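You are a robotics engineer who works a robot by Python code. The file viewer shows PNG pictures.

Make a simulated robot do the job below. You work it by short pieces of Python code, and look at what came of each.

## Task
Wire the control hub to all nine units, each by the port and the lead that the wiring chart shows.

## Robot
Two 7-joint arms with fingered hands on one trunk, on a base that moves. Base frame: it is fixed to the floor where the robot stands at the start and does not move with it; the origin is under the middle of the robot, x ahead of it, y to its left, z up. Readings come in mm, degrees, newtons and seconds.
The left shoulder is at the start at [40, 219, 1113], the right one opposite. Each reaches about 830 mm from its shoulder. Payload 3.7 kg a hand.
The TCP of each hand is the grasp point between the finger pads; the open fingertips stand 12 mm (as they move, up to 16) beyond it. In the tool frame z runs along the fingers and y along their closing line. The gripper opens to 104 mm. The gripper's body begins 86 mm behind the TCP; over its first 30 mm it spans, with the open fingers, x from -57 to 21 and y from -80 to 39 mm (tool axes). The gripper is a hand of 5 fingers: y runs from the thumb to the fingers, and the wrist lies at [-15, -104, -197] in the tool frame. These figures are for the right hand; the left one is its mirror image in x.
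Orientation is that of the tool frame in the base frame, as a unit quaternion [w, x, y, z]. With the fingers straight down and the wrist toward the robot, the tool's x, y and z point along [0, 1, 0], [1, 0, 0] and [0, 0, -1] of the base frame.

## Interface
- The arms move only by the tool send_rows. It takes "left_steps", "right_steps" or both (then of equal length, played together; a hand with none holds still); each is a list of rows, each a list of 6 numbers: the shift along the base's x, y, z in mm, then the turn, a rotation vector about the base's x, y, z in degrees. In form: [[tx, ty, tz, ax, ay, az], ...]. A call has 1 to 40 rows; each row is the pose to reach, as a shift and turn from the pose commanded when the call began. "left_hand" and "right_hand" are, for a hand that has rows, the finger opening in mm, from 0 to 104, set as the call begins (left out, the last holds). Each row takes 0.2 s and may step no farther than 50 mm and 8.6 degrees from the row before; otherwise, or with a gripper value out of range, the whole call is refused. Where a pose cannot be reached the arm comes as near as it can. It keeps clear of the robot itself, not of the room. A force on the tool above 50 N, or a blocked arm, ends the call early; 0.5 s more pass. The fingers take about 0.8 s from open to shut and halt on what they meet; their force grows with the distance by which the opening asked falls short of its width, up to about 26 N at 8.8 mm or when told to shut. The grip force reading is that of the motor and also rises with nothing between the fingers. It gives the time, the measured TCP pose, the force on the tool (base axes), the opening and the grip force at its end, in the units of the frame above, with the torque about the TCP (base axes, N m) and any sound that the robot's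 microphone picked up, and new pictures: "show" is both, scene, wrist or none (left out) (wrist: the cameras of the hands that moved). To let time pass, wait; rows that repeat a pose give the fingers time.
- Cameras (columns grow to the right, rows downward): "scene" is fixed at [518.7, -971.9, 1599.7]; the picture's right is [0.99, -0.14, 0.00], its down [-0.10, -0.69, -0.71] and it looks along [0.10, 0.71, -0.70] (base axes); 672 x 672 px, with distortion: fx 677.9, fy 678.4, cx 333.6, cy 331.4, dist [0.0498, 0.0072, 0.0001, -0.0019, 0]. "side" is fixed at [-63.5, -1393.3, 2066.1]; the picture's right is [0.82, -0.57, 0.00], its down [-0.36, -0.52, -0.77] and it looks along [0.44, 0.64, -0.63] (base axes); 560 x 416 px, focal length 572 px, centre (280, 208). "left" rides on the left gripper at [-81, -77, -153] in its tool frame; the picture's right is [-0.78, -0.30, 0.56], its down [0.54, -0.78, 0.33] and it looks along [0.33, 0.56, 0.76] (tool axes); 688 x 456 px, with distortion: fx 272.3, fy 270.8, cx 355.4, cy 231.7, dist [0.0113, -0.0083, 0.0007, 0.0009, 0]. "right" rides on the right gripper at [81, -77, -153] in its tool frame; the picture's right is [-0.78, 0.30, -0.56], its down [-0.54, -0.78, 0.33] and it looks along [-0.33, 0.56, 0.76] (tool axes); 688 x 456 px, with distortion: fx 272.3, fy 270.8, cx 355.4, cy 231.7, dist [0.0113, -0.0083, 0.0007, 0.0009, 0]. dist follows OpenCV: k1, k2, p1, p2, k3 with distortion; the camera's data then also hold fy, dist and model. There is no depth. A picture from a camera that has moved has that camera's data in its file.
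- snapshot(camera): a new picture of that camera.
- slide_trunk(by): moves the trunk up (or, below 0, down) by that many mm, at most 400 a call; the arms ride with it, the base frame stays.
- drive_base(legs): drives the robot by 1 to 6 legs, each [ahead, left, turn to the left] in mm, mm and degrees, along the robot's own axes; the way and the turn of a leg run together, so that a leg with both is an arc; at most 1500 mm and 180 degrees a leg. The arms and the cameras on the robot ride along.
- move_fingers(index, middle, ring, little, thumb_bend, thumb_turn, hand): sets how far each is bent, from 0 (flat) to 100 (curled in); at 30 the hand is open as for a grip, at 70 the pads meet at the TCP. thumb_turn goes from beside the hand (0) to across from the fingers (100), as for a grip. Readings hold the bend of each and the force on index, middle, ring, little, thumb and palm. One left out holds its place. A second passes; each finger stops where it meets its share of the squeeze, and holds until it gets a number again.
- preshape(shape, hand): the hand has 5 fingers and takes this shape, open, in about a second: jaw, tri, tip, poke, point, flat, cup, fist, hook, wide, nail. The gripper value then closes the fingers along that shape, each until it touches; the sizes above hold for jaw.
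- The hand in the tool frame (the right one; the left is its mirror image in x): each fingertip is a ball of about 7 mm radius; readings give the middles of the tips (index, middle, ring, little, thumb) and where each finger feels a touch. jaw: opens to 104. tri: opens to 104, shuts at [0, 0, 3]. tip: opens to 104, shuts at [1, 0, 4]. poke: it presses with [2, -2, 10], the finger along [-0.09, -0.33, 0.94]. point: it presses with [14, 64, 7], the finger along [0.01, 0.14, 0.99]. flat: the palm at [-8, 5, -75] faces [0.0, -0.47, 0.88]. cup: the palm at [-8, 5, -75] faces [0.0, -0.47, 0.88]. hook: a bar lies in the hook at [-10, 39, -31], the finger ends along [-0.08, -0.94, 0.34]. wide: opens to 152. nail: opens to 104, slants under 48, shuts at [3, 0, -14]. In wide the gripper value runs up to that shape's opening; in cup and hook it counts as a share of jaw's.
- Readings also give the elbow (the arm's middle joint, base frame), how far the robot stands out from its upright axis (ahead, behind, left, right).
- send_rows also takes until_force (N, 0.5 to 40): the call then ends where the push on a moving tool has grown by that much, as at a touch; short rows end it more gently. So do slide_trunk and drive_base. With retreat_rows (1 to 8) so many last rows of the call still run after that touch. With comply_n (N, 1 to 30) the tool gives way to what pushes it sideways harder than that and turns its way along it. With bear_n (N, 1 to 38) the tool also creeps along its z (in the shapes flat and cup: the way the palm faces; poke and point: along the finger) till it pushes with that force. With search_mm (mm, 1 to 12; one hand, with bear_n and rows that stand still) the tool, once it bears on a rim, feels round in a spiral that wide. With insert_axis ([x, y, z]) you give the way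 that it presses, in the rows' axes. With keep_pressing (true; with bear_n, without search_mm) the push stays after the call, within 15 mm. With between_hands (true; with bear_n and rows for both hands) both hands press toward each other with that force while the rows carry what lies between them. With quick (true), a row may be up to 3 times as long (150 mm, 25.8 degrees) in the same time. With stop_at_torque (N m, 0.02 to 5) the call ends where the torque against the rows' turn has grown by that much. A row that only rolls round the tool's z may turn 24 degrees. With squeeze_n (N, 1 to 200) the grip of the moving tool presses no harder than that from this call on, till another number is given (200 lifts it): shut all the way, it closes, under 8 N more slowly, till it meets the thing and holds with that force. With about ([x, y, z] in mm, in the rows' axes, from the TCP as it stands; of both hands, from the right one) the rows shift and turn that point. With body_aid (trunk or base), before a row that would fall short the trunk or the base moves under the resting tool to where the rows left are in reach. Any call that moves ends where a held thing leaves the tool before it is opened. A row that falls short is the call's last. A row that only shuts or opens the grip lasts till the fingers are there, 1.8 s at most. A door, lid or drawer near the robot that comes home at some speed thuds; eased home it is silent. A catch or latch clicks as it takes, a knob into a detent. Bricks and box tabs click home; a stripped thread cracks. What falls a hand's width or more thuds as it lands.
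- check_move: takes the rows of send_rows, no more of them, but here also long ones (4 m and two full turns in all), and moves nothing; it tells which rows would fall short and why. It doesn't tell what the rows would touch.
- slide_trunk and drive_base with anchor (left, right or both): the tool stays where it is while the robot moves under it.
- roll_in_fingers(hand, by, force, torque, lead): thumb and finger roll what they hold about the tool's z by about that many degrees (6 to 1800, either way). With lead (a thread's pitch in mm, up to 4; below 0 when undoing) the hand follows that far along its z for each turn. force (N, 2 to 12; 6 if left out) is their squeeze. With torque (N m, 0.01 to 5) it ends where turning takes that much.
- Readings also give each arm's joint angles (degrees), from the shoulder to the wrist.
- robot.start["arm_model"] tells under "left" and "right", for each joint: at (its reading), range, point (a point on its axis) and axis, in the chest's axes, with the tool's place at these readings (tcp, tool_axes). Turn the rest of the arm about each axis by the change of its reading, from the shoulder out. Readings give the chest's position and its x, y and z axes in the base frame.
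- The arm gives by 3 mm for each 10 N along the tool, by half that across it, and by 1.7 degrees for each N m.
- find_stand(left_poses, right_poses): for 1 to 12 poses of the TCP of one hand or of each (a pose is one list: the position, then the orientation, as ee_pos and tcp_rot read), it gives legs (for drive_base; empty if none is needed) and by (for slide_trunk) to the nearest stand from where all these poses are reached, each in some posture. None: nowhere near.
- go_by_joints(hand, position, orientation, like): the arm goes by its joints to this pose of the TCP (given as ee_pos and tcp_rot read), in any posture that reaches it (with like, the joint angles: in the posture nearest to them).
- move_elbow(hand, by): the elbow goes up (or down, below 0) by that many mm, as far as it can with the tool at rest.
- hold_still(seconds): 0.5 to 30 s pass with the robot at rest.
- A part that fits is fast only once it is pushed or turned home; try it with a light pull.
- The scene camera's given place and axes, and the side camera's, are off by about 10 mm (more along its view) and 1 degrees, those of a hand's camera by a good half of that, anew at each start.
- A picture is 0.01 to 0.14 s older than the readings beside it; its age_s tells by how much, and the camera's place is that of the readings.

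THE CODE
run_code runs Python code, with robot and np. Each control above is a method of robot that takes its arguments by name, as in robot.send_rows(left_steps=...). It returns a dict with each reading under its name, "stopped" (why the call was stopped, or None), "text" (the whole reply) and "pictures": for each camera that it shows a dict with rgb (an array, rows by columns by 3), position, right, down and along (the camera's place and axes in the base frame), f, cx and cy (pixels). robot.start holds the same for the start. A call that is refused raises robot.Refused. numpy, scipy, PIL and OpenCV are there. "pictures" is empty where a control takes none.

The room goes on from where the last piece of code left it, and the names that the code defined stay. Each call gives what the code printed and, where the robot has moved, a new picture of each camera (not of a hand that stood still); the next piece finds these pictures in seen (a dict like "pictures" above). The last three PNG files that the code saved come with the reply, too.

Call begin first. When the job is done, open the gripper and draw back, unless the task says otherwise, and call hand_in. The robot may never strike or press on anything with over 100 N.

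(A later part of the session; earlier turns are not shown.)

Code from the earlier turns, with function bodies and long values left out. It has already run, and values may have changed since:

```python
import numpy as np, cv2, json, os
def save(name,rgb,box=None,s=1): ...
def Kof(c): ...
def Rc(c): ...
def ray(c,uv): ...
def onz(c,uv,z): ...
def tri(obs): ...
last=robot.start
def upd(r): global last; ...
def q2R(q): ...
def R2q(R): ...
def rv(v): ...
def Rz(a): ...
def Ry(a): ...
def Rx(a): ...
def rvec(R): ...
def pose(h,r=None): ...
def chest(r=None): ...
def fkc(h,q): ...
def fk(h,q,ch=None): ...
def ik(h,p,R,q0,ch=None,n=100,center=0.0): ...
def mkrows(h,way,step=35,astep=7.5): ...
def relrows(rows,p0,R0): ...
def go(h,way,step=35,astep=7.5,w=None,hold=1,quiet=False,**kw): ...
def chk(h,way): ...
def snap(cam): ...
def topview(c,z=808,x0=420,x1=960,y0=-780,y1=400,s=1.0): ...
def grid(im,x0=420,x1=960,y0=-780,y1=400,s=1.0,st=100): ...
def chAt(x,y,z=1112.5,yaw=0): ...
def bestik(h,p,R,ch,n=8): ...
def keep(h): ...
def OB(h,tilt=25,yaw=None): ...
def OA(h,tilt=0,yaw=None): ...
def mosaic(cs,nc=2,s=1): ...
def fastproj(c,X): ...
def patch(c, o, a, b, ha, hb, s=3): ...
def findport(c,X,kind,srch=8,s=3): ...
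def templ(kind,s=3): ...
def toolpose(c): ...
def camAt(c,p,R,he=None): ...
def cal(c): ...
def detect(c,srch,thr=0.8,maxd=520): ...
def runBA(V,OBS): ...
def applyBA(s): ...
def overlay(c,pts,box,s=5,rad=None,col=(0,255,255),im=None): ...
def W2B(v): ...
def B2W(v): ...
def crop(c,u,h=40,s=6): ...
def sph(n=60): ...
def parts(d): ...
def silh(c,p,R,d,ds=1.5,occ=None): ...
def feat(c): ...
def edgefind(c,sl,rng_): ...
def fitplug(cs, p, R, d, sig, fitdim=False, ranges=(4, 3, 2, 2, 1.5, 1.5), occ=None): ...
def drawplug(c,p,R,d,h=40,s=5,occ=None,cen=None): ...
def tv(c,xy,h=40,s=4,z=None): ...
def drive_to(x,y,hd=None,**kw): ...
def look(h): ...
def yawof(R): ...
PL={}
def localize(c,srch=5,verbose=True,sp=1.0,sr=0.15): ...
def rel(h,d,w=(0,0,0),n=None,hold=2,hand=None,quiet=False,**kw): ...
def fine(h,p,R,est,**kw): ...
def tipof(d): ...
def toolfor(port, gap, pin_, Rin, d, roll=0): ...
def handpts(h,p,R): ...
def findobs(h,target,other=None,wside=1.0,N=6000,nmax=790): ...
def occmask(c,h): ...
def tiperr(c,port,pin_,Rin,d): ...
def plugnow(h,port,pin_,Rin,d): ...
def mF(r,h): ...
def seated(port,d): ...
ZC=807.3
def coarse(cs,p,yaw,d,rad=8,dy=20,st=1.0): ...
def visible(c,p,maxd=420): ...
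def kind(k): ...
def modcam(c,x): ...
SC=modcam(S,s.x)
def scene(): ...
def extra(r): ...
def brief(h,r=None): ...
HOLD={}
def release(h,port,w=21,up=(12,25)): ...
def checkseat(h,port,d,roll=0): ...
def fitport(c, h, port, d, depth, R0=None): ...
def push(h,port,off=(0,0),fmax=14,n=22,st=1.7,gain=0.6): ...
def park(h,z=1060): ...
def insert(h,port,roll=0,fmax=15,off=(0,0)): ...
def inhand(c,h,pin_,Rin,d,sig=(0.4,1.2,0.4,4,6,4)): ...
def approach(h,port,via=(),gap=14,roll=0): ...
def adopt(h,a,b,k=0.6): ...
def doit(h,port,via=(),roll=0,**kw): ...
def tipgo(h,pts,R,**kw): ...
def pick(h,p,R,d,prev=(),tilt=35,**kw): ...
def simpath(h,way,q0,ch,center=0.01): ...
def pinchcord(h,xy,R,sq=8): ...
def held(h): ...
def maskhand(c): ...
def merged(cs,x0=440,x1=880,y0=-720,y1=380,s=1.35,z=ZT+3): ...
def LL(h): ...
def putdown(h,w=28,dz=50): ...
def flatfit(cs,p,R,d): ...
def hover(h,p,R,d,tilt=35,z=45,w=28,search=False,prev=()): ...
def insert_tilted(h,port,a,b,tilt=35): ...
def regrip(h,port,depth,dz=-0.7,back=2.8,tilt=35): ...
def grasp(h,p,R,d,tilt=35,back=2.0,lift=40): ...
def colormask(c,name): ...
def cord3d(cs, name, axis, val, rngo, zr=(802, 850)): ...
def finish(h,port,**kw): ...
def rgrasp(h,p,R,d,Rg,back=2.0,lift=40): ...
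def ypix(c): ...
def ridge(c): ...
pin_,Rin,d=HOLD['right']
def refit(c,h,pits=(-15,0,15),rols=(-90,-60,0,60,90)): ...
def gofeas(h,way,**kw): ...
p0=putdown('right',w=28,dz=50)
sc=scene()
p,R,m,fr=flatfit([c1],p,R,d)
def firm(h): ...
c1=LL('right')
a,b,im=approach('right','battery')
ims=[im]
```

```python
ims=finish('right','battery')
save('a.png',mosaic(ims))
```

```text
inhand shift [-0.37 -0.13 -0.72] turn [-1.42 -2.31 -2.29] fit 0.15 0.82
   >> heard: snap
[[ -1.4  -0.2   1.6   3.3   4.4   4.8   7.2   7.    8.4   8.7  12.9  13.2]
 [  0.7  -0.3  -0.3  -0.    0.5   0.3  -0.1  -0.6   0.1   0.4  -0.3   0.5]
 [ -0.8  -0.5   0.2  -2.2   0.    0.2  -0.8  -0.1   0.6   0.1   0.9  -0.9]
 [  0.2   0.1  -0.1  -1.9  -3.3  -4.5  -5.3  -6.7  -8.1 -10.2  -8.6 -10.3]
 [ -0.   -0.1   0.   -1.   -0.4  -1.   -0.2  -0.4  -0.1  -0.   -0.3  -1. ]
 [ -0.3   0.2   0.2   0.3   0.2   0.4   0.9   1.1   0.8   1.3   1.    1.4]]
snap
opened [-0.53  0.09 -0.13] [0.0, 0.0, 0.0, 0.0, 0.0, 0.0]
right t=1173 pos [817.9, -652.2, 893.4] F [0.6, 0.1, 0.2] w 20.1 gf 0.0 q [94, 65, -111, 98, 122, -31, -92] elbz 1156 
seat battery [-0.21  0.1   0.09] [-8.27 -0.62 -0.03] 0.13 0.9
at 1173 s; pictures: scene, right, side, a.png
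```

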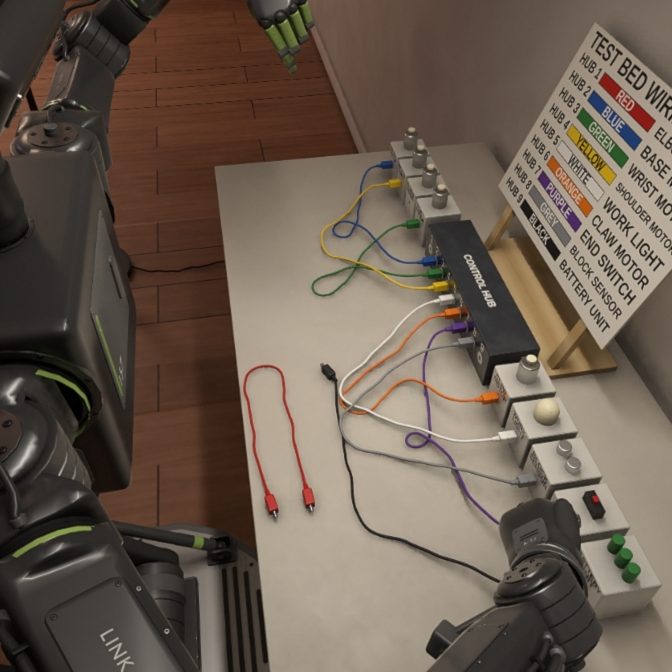

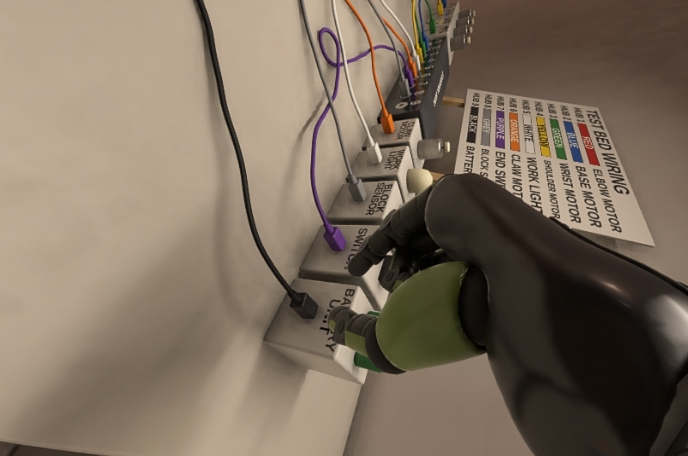

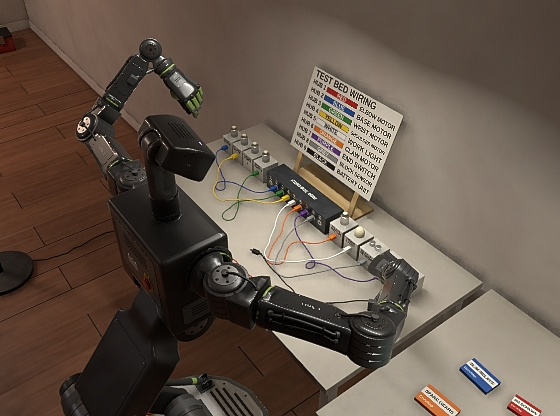

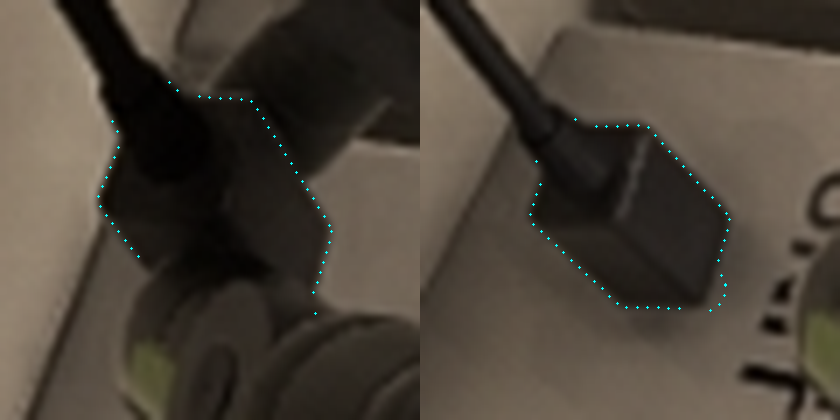

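```python
go('right',[(np.array([760,-660,970.]),OB('right',25,0)),(np.array([700,-780,1080.]),OB('right',20,0))],hold=0)
drive_to(200,-410,None)
sc=scene(); p=np.array(onz(SC,[327.5,370.5],ZC)).ravel(); print(p)
gofeas('left',[(np.array([580,-100,1030.]),OB('left',20,40))],hold=3,w=28); c0=LL('left')
gofeas('left',[(p+[0,0,120],OB('left',30,110))],hold=3); c1=LL('left')
p,R=coarse([c0,c1,sc],p,115,d,rad=8,dy=24); p,R,m,fr=flatfit([c0,c1],p,R,d); print(p,yawof(R),m,fr)
save('a.png',mosaic([drawplug(c0,p,R,d,42,5),drawplug(c1,p,R,d,42,5)]))
save('b.png',sc['rgb'],(300,340,420,480),7); save('c.png',c0['rgb'],s=1.5)
```

```text
right t=1175 pos [699.3, -781.2, 1081.4] F [-1.0, -0.8, 0.0] w 20.1 gf 0.1 q [123, 84, -102, 98, 127, -81, -77] elbz 1168 
base [196.8, -406.1, 2.1] None chest [194.4, -409.3, 1143.9]
[ 622.34 -261.85  807.3 ]
every row is in reach
left fingertips at the last pose, as now bent (base frame): [[592.0, -109.0, 1026.0], [573.0, -101.0, 1077.0], [580.0, -91.0, 1091.0], [586.0, -85.0, 1101.0], [572.0, -86.0, 1027.0]]
left t=1179 pos [581.5, -99.9, 1031.3] F [-0.2, 0.0, 0.3] w 29.0 gf 0.1 q [74, 86, -56, 131, 88, -65, -12] elbz 1145 
every row is in reach
left fingertips at the last pose, as now bent (base frame): [[641.0, -252.0, 923.0], [625.0, -276.0, 971.0], [618.0, -269.0, 987.0], [615.0, -263.0, 998.0], [601.0, -267.0, 924.0]]
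left t=1182 pos [623.0, -261.4, 925.2] F [0.1, 0.5, -0.5] w 29.0 gf 0.1 q [94, 20, -102, 112, 61, -115, 94] elbz 1159 
[ 623.07 -263.64  807.3 ] 116.03703088116812 0.20515922727813554 0.897196261682243
at 1182 s; pictures: scene, right, left, side, a.png, b.png, c.png
```

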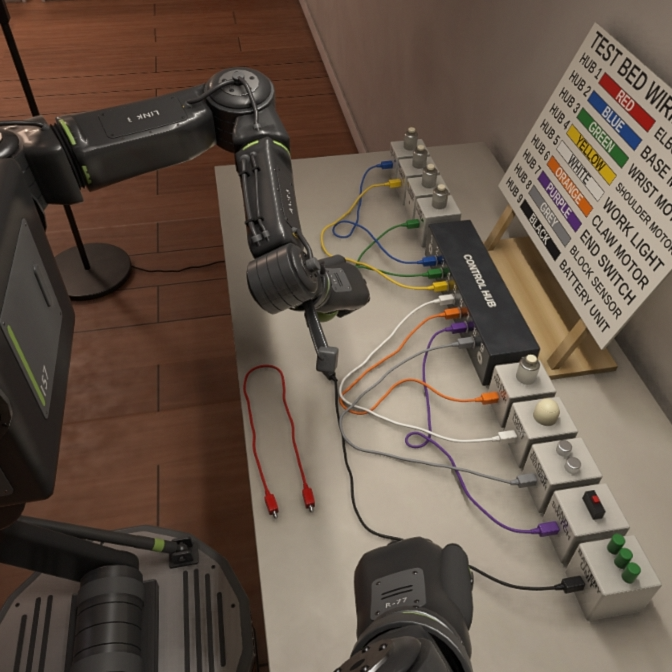

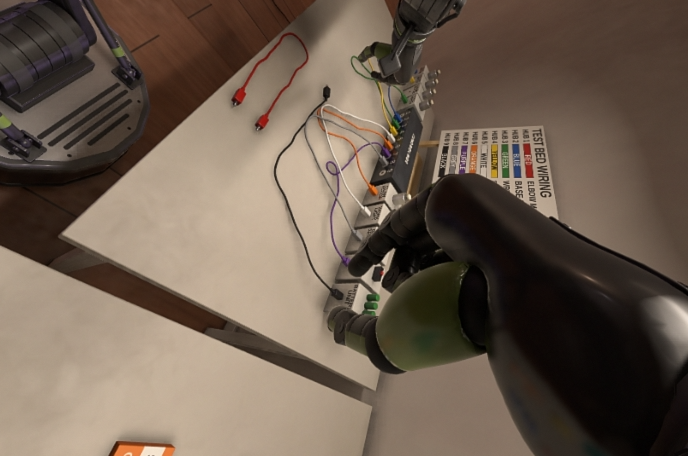

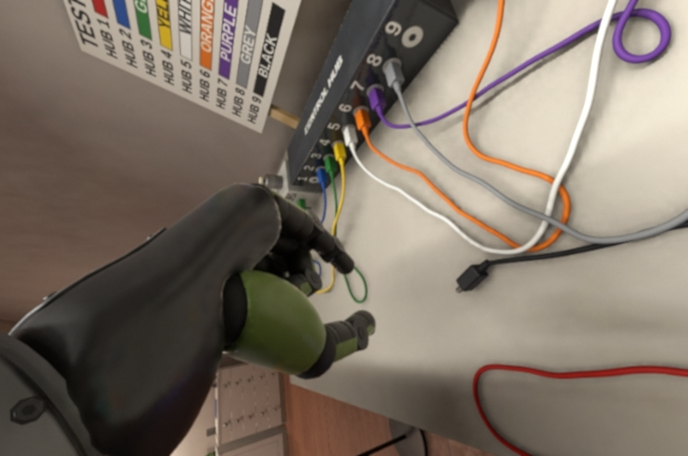

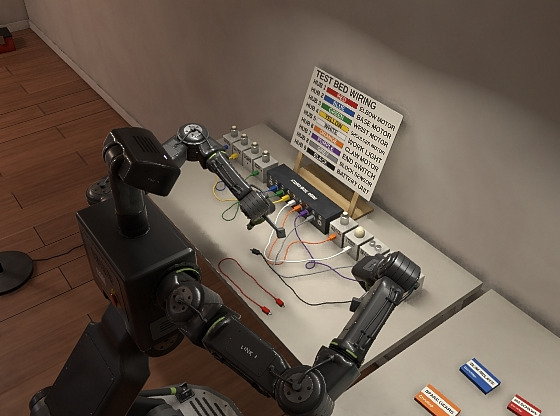

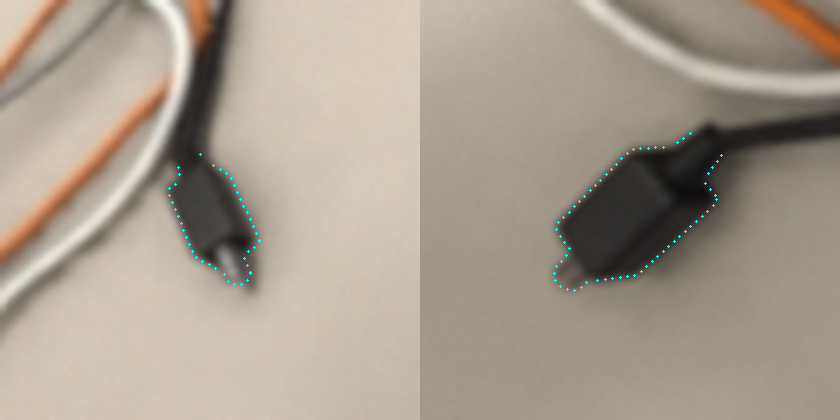

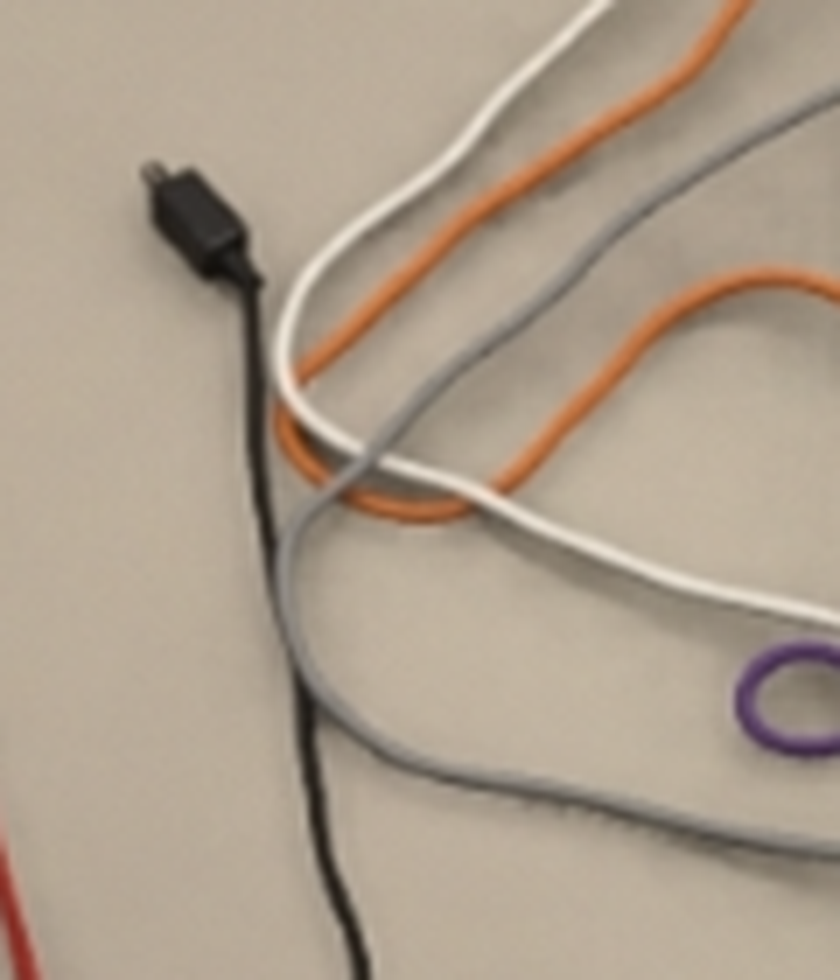

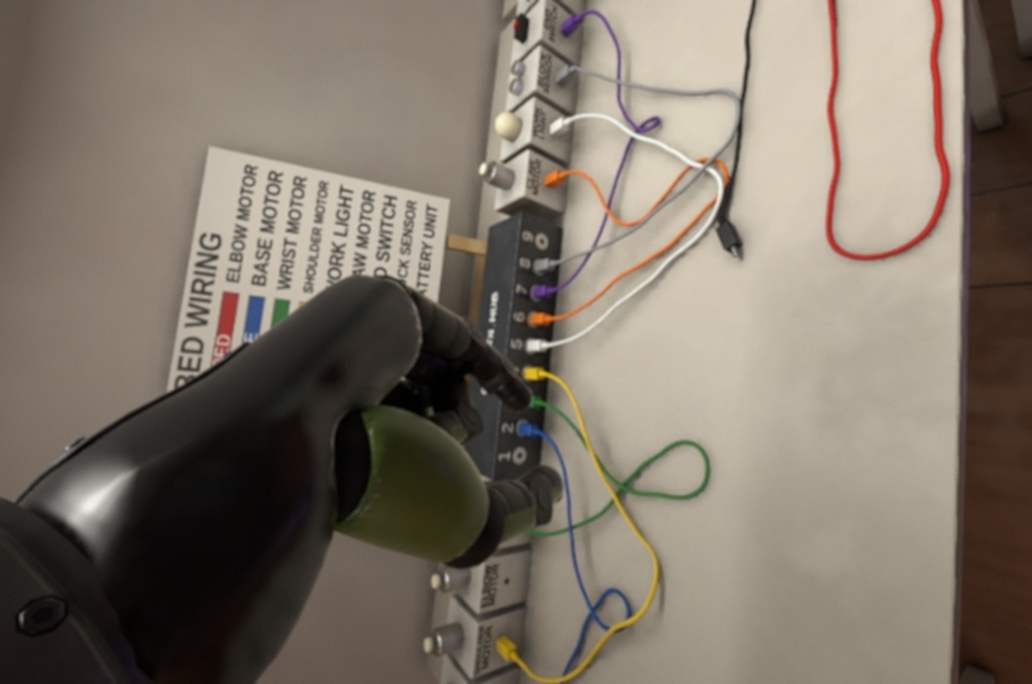

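```python
r=chk('left',[(p+[0,0,45],OB('left',35,116)),(p+[0,0,2],OB('left',35,116))])
tl=35 if 'every row' in r['text'] else 22
p2,R2,im,fr=hover('left',p,R,d,tilt=tl,prev=[c0,c1],w=24); ims=[im]
if fr>0.6:
    ims+=rgrasp('left',p2,R2,d,OB('left',tl,yawof(R2)),back=2,lift=12); print(held('left'))
    if held('left'):
        gofeas('left',[(np.array([590,-262,830.]),OB('left',tl,100)),(np.array([590,-275,880.]),OB('left',tl,85))],step=10,astep=4,hold=3)
        a,b,im=inhand(LL('left'),'left',*HOLD['left']); ims.append(im)
save('a.png',mosaic(ims))
```

```text
every row is in reach
left fingertips at the last pose, as now bent (base frame): [[640.0, -252.0, 807.0], [628.0, -282.0, 854.0], [621.0, -276.0, 871.0], [618.0, -272.0, 882.0], [602.0, -271.0, 808.0]]
left t=1183 pos [624.7, -264.9, 851.6] F [-0.2, 0.4, -0.1] w 25.8 gf 0.0 q [93, 10, -117, 100, 65, -108, 103] elbz 1153 
hover fit [ 622.9  -263.83  807.29] 115.9 0.33 0.72
   >> stopped in row 7 (left hand): the force on the tool changed by as much as was asked; the commanded pose now lies on the row's line, as far along as the tool got
at grasp, off by [-2.25 -0.86  0.13]
prior in hand [ 2.15 -0.7   7.78] w 11.9 [9.9, 0.0, 0.1, 0.0, 8.4, 0.0]
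left t=1191 pos [627.0, -267.5, 825.2] F [-0.5, -0.8, 0.9] w 10.2 gf 8.7 q [90, 8, -120, 97, 64, -105, 104] elbz 1135 
True
every row is in reach
left fingertips at the last pose, as now bent (base frame): [[600.0, -276.0, 875.0], [585.0, -303.0, 931.0], [583.0, -292.0, 947.0], [582.0, -285.0, 958.0], [577.0, -273.0, 877.0]]
left t=1194 pos [589.7, -277.4, 879.5] F [0.3, -0.7, -0.3] w 10.2 gf 9.1 q [101, 14, -122, 125, 52, -100, 96] elbz 1198 
inhand shift [ 0.05 -0.63  0.1 ] turn [4.75 0.63 0.93] fit 0.15 0.81
at 1194 s; pictures: scene, left, side, a.png
```

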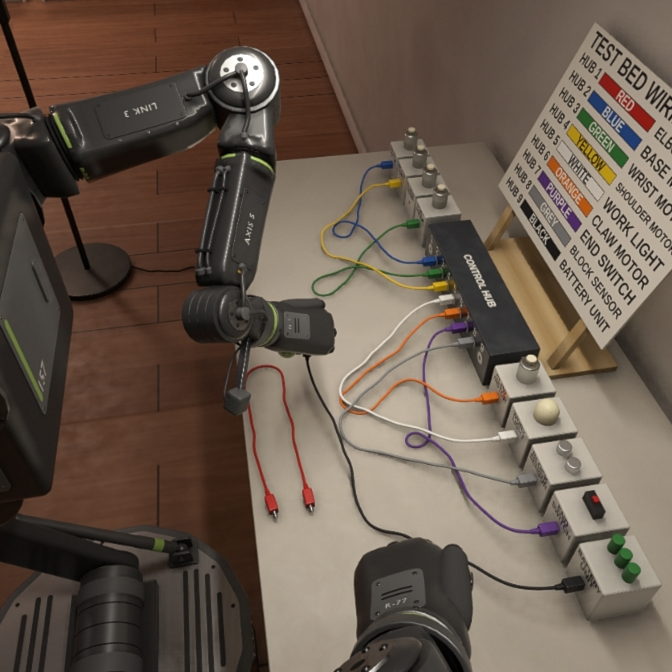

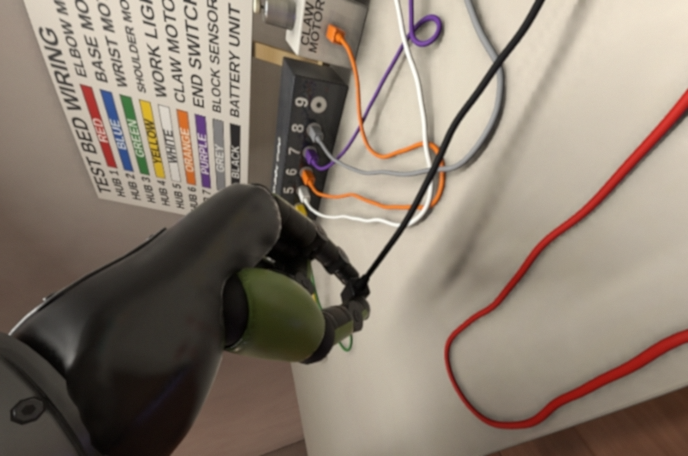

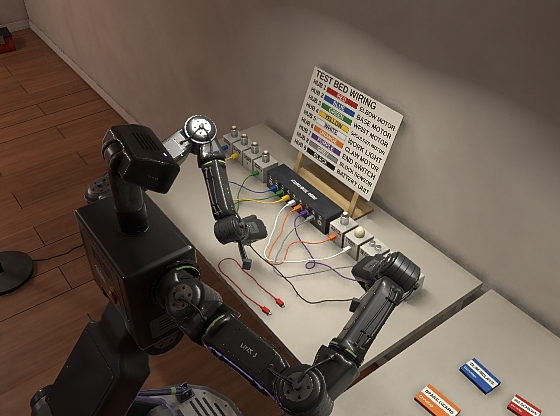

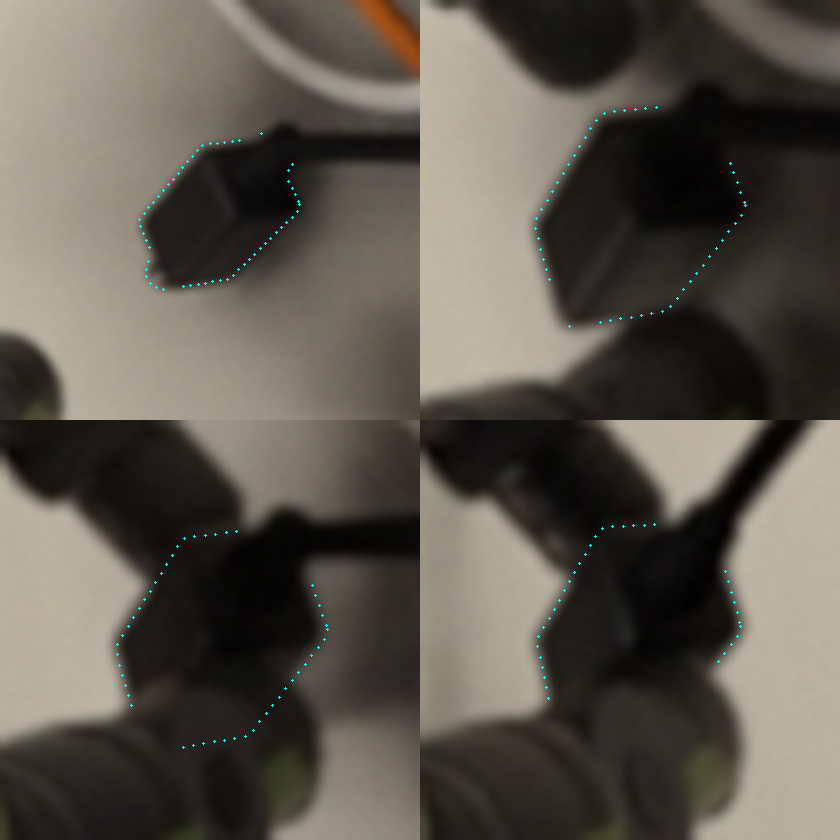

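```python
firm('left')
gofeas('left',[(np.array([640,-290,900.]),OB('left',33,55))],step=15,astep=4,hold=1)
drive_to(270,-415,None); brief('left')
gofeas('left',[(np.array([745,-295,885.]),OB('left',24,8))],step=15,astep=4,hold=3)
a,b,im=inhand(LL('left'),'left',*HOLD['left'],sig=(1,1,1,5,6,5)); ims=[im]; print(held('left'))
save('a.png',mosaic(ims))
```

```text
firm 11.8
every row is in reach
left fingertips at the last pose, as now bent (base frame): [[649.0, -295.0, 897.0], [624.0, -308.0, 953.0], [627.0, -298.0, 968.0], [630.0, -291.0, 978.0], [630.0, -281.0, 898.0]]
left t=1197 pos [641.6, -289.9, 901.2] F [0.5, -0.4, -1.5] w 11.1 gf 11.3 q [110, 26, -126, 128, 37, -73, 72] elbz 1231 
base [267.8, -420.4, 2.2] None chest [269.8, -421.6, 1144.2]
left t=1199 pos [714.1, -298.9, 901.4] F [0.4, 0.7, -0.6] w 11.1 gf 11.7 q [110, 26, -126, 128, 37, -73, 72] elbz 1234 
every row is in reach
left fingertips at the last pose, as now bent (base frame): [[747.0, -306.0, 882.0], [729.0, -295.0, 941.0], [741.0, -290.0, 954.0], [750.0, -288.0, 964.0], [744.0, -283.0, 883.0]]
left t=1202 pos [745.7, -295.4, 884.4] F [-0.3, 0.3, -0.2] w 10.3 gf 11.4 q [116, 39, -138, 113, 73, -12, -6] elbz 1241 
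inhand shift [-0.08 -0.47  0.18] turn [0.46 2.11 0.91] fit 0.2 0.85
True
at 1202 s; pictures: scene, right, left, side, a.png
```

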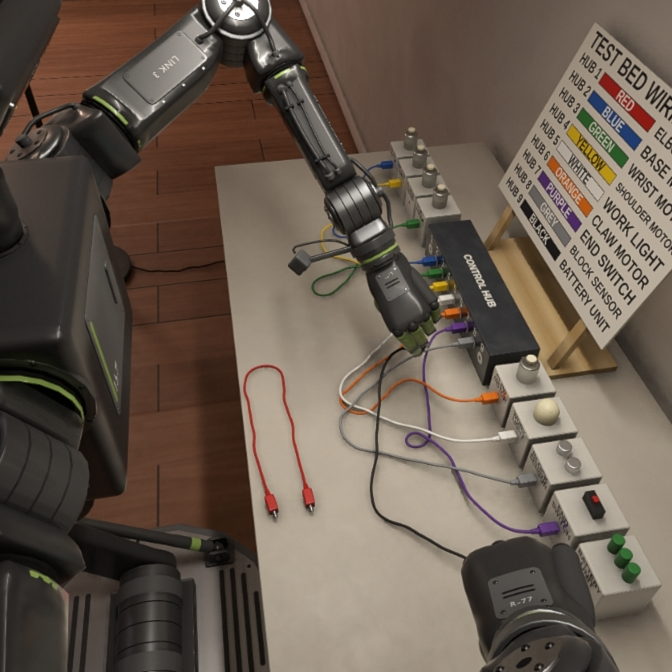

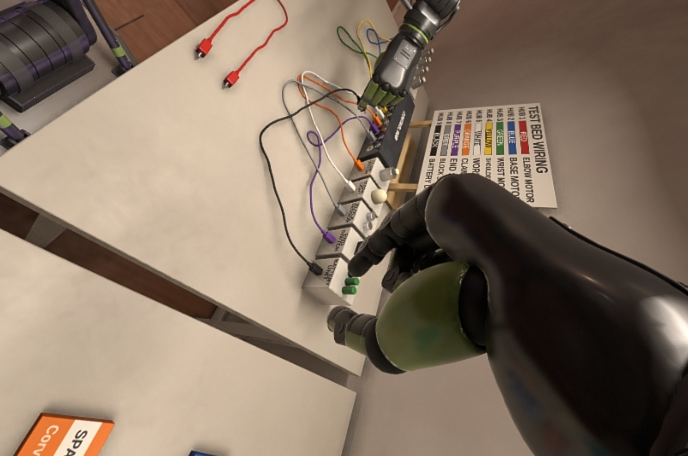

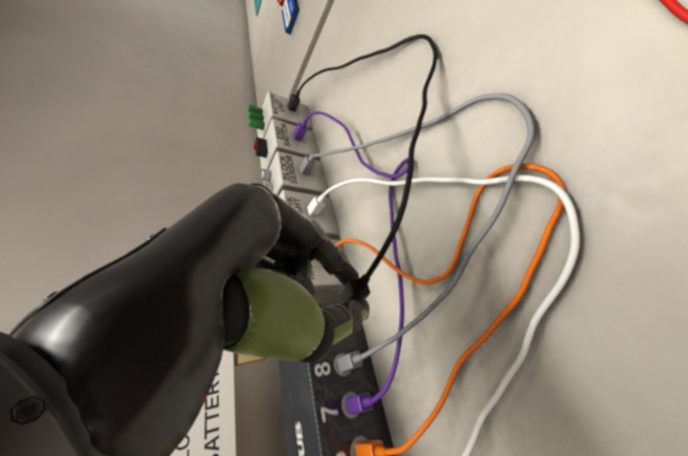

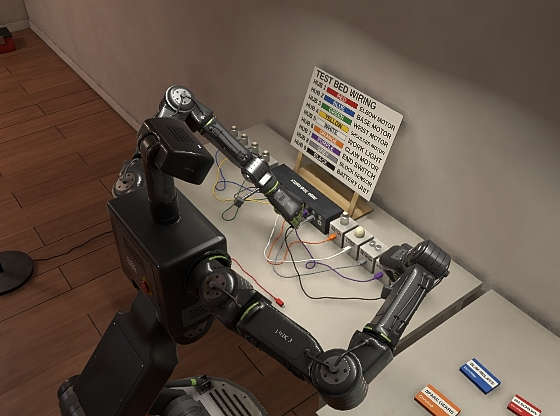

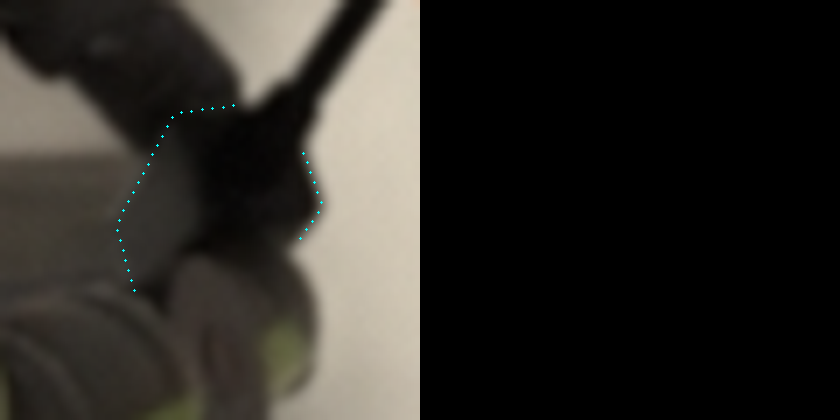

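```python
r=upd(robot.move_elbow(hand='left',by=-130)); extra(r); brief('left')
a,b,im=inhand(LL('left'),'left',*HOLD['left'],sig=(0.6,0.8,0.6,4,5,4)); ims=[im]
adopt('left',a,b)
a2,b2,im=approach('left','h9'); ims.append(im)
save('a.png',mosaic(ims))
```

```text
left t=1204 pos [746.1, -295.8, 884.3] F [-0.2, 0.5, 0.6] w 9.2 gf 11.5 q [83, 51, -95, 113, 74, -39, -25] elbz 1111 
inhand shift [-0.06 -0.63  0.08] turn [1.15 1.16 0.85] fit 0.2 0.94
left t=1206 pos [813.1, -292.4, 840.8] F [0.0, -0.9, 0.0] w 9.9 gf 11.9 q [77, 46, -97, 100, 73, -26, -44] elbz 1089 
inhand shift [0.24 0.54 0.62] turn [ 0.27 -0.26 -0.  ] fit 0.27 0.79
at 1205 s; pictures: scene, left, side, a.png
```

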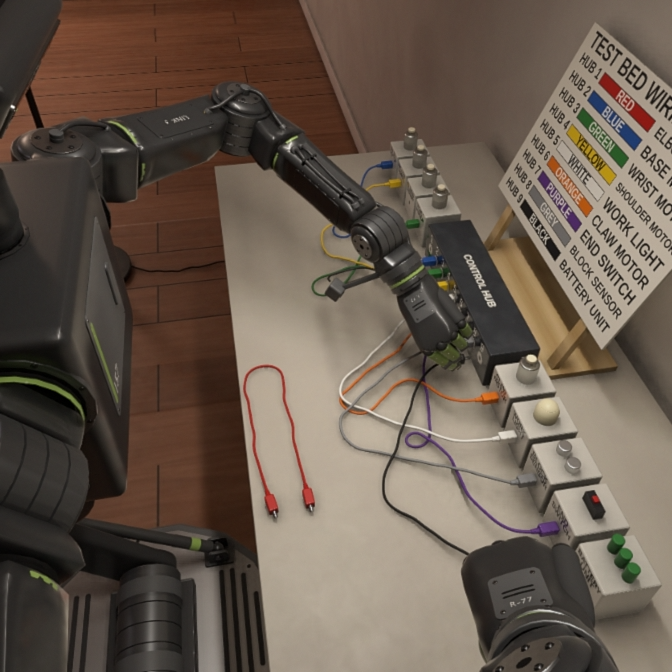

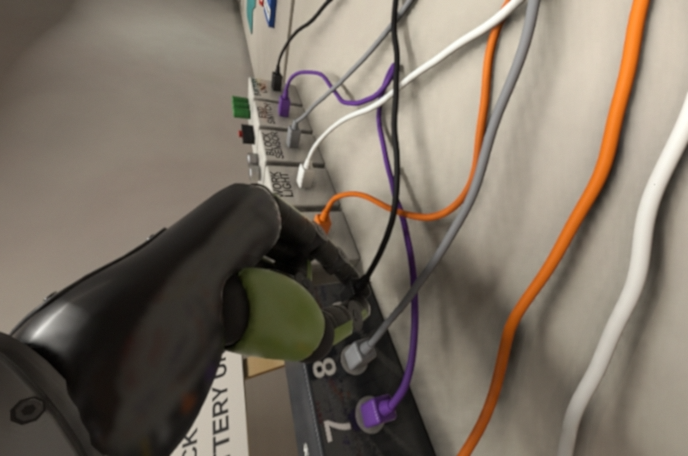

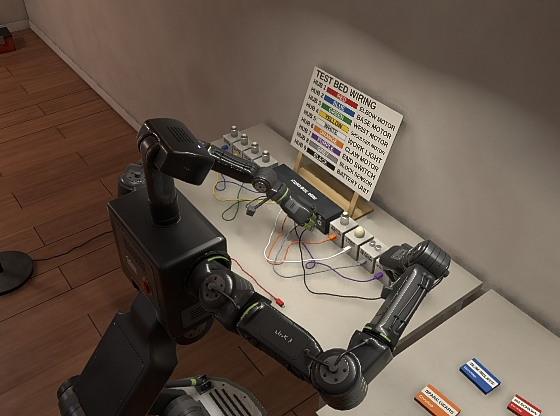

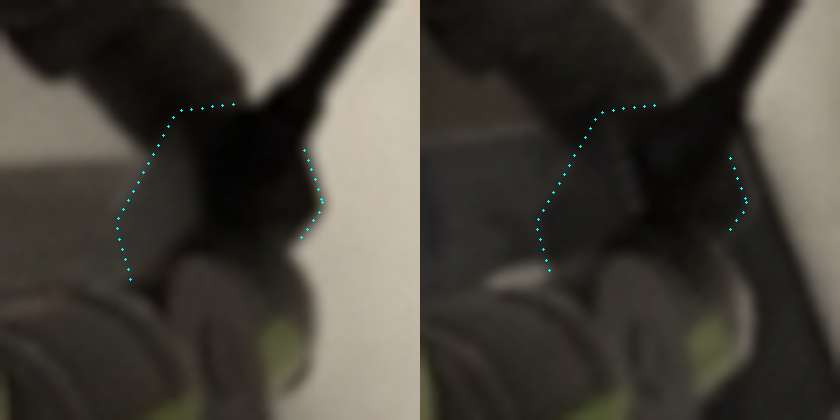

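```python
ims=[]
if insert('left','h9'): ims.append(release('left','h9',w=17))
else:
    c=LL('left'); pw,Rw,e1,e2,an,fr,oc=fitport(c,'left','h9',d,4); print(e1,e2,an,fr); ims.append(drawplug(c,pw,Rw,d,30,7,oc))
save('a.png',mosaic(ims))
```

```text
>> heard: snap
[[ -3.1  -1.9   1.6   2.3   3.3   3.6   4.8   5.7   6.9   7.4  10.7  10.7]
 [ -0.9  -0.2  -0.6   0.6   0.6   0.4   0.2  -0.3  -0.8  -1.1  -1.1  -0.3]
 [ -0.5  -0.3   0.5  -0.7   1.2   0.5  -0.6   0.2   0.2  -0.2  -0.1  -0.6]
 [  0.2   0.1  -0.2  -1.4  -2.1  -3.7  -5.7  -7.7  -9.1 -10.4  -8.3 -10.3]
 [  0.5  -0.2   0.1  -0.4  -0.4  -0.2  -0.1  -0.4  -0.9   0.2  -0.   -0.3]
 [ -0.4  -0.3  -0.5   0.3  -0.5   0.3   1.2   1.1   1.5   1.8   1.1   0.1]]
snap
opened [-0.94 -0.16 -0.12] [0.0, 0.0, 0.0, 0.0, 0.5, 0.1]
left t=1224 pos [801.8, -293.0, 890.4] F [0.7, 0.6, 1.2] w 16.0 gf 0.0 q [83, 49, -96, 105, 77, -30, -43] elbz 1114 
seat h9 [-1.1   0.38 -0.2 ] [ 1.93  2.82 -0.03] 0.26 0.83
at 1224 s; pictures: scene, left, side, a.png
```

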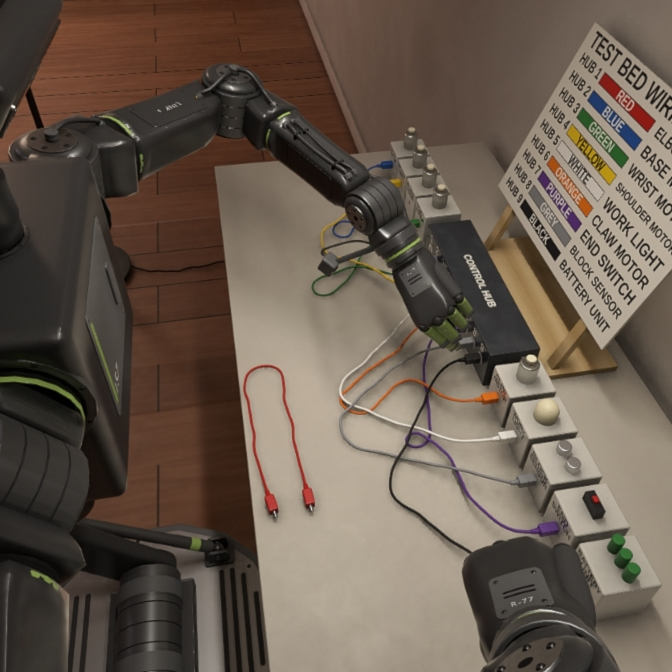

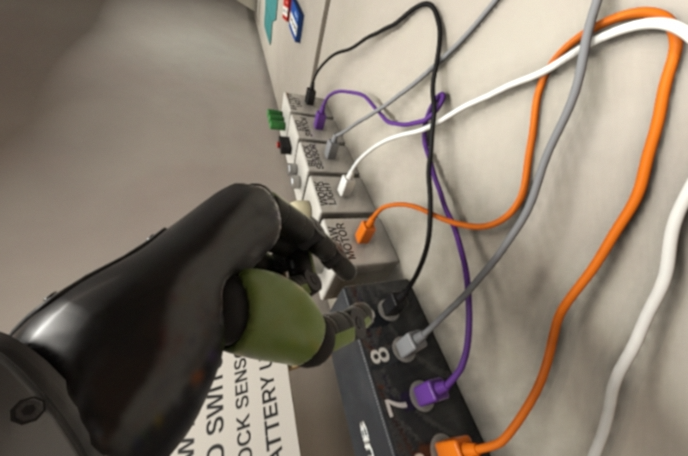

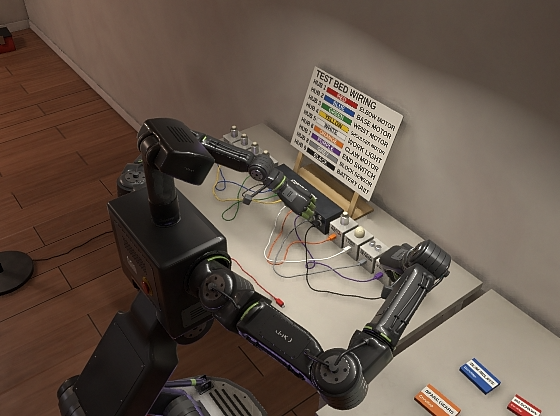

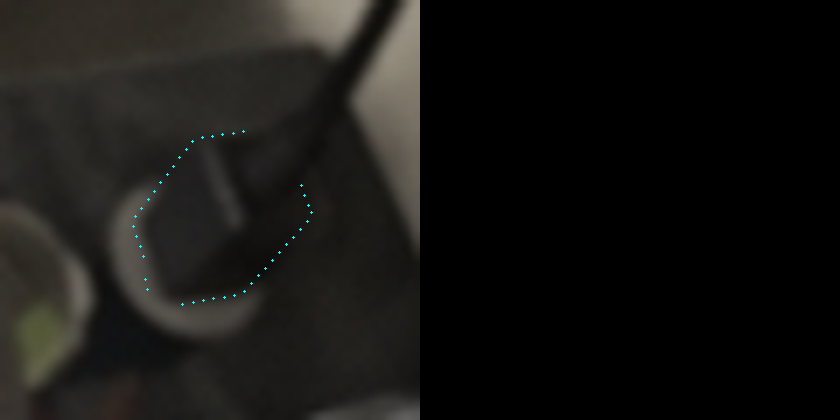

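```python
go('left',[(np.array([740,-260,980.]),OB('left',25,0)),(np.array([640,20,1130.]),OB('left',20,0))],hold=0)
drive_to(130,-340,None)
gofeas('right',[(np.array([570,-560,980.]),OB('right',22,-35))],hold=3,w=28); c0=LL('right')
gofeas('right',[(np.array([565,-478,915.]),OB('right',32,-76))],hold=3); c1=LL('right')
sc=scene(); ims=[]
for k,p,yw in [('reA',[565,-478],-79),('reB',[517,-481],-85)]:
    p_,R_=coarse([c0,c1],np.array([*p,ZC]),yw,d,rad=8,dy=12); p_,R_,m,fr=flatfit([c0,c1],p_,R_,d); PL[k]=(p_,R_); print(k,p_,yawof(R_),m,fr)
    ims.append(drawplug(c1,p_,R_,d,42,5))
save('a.png',mosaic(ims))
```

```text
left t=1228 pos [638.1, 18.8, 1133.2] F [0.6, 0.7, -0.3] w 15.9 gf 0.0 q [104, 84, -71, 89, 127, -98, -80] elbz 1163 
base [129.2, -334.4, 2.1] None chest [127.2, -335.8, 1144.7]
every row is in reach
right fingertips at the last pose, as now bent (base frame): [[582.0, -546.0, 975.0], [560.0, -558.0, 1026.0], [568.0, -567.0, 1040.0], [574.0, -572.0, 1050.0], [560.0, -576.0, 976.0]]
right t=1232 pos [566.4, -560.7, 980.3] F [0.6, 0.2, -0.1] w 25.0 gf 0.0 q [114, 74, -112, 131, 71, -51, 5] elbz 1188 
every row is in reach
right fingertips at the last pose, as now bent (base frame): [[590.0, -474.0, 910.0], [561.0, -461.0, 958.0], [560.0, -470.0, 974.0], [560.0, -477.0, 985.0], [549.0, -483.0, 911.0]]
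right t=1234 pos [568.3, -476.2, 911.9] F [0.0, 0.4, -0.2] w 25.0 gf 0.1 q [99, 31, -112, 127, 45, -97, 77] elbz 1183 
reA [ 566.38 -480.48  807.3 ] -84.85953596219345 0.21801899773557246 0.9763779527559056
reB [ 516.85 -482.7   807.3 ] -78.00436380483846 0.27535551512223005 0.9235668789808917
at 1234 s; pictures: scene, right, left, side, a.png
```

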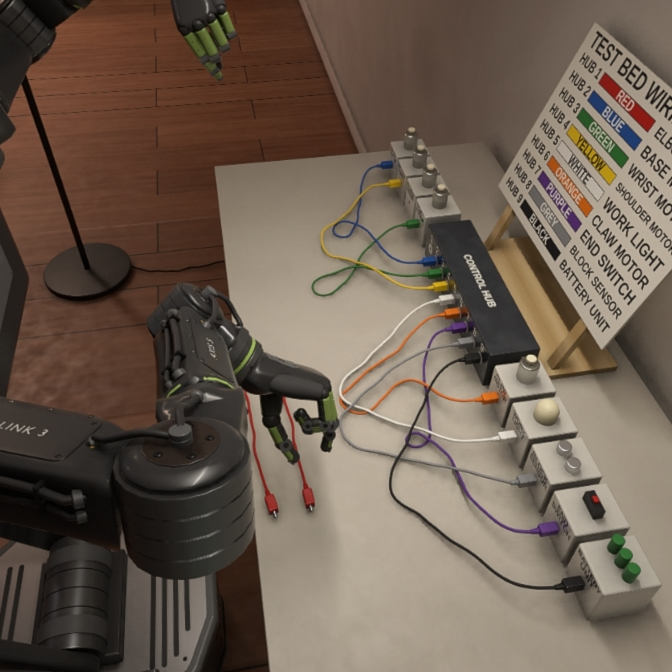

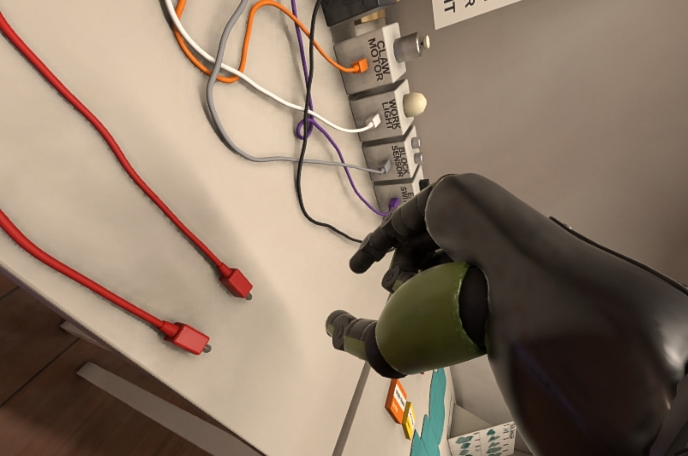

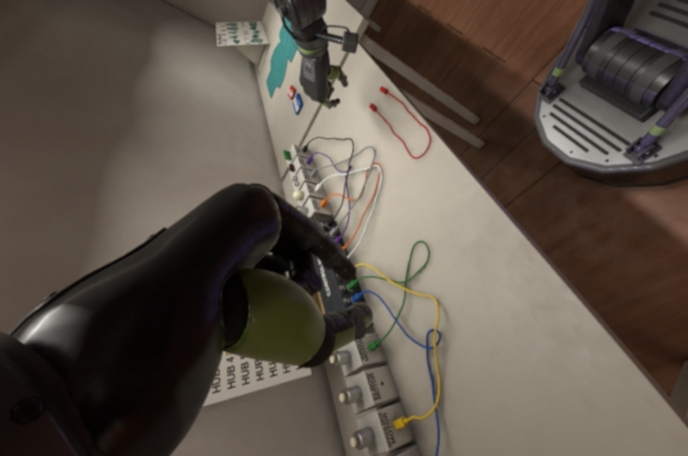

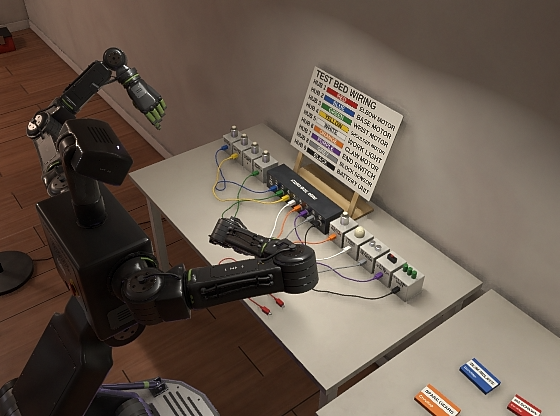

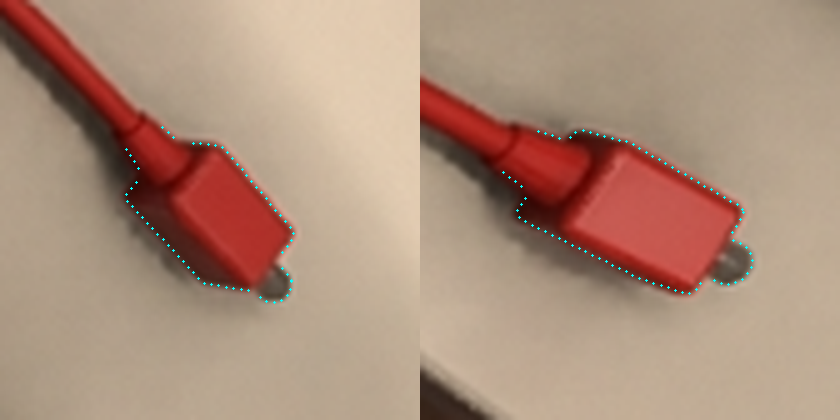

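```python
p,R=PL['reA']
ims=pick('right',p,R,d,[c0,c1],w=25); print(held('right')); firm('right')
if held('right'):
    gofeas('right',[(np.array([610,-430,900.]),OB('right',35,-88)),(np.array([640,-330,940.]),OB('right',38,-85))],step=15,astep=4,hold=3)
    a,b,im=inhand(LL('right'),'right',*HOLD['right']); ims.append(im)
save('a.png',mosaic(ims))
```

```text
right t=1235 pos [564.9, -475.2, 854.2] F [0.3, 0.2, -1.0] w 24.2 gf 0.0 q [91, 24, -116, 119, 42, -103, 86] elbz 1141 
hover fit [ 566.37 -480.31  807.3 ] -84.9 0.22 0.97
   >> stopped in row 7 (right hand): the force on the tool changed by as much as was asked; the commanded pose now lies on the row's line, as far along as the tool got
at grasp, off by [-0.85 -0.1   0.02]
prior in hand [-1.23 -0.7   6.85] w 8.2 [9.9, 0.0, 0.0, 0.1, 8.9, 0.1]
right t=1243 pos [564.5, -475.7, 851.0] F [-0.4, 0.0, -0.3] w 8.1 gf 8.6 q [89, 24, -115, 119, 41, -104, 86] elbz 1134 
inhand shift [-0.56  0.61 -0.07] turn [-3.93 -1.91 -1.  ] fit 0.2 0.95
True
firm 12.1
every row is in reach
right fingertips at the last pose, as now bent (base frame): [[651.0, -330.0, 937.0], [635.0, -301.0, 992.0], [633.0, -311.0, 1008.0], [633.0, -317.0, 1020.0], [628.0, -333.0, 939.0]]
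right t=1247 pos [639.8, -330.2, 941.1] F [-0.4, 0.0, 0.1] w 9.3 gf 11.7 q [96, -1, -104, 86, 54, -104, 69] elbz 1171 
inhand shift [-0.85  0.7  -0.02] turn [-1.49 -1.55 -3.65] fit 0.26 0.88
at 1247 s; pictures: scene, right, side, a.png
```

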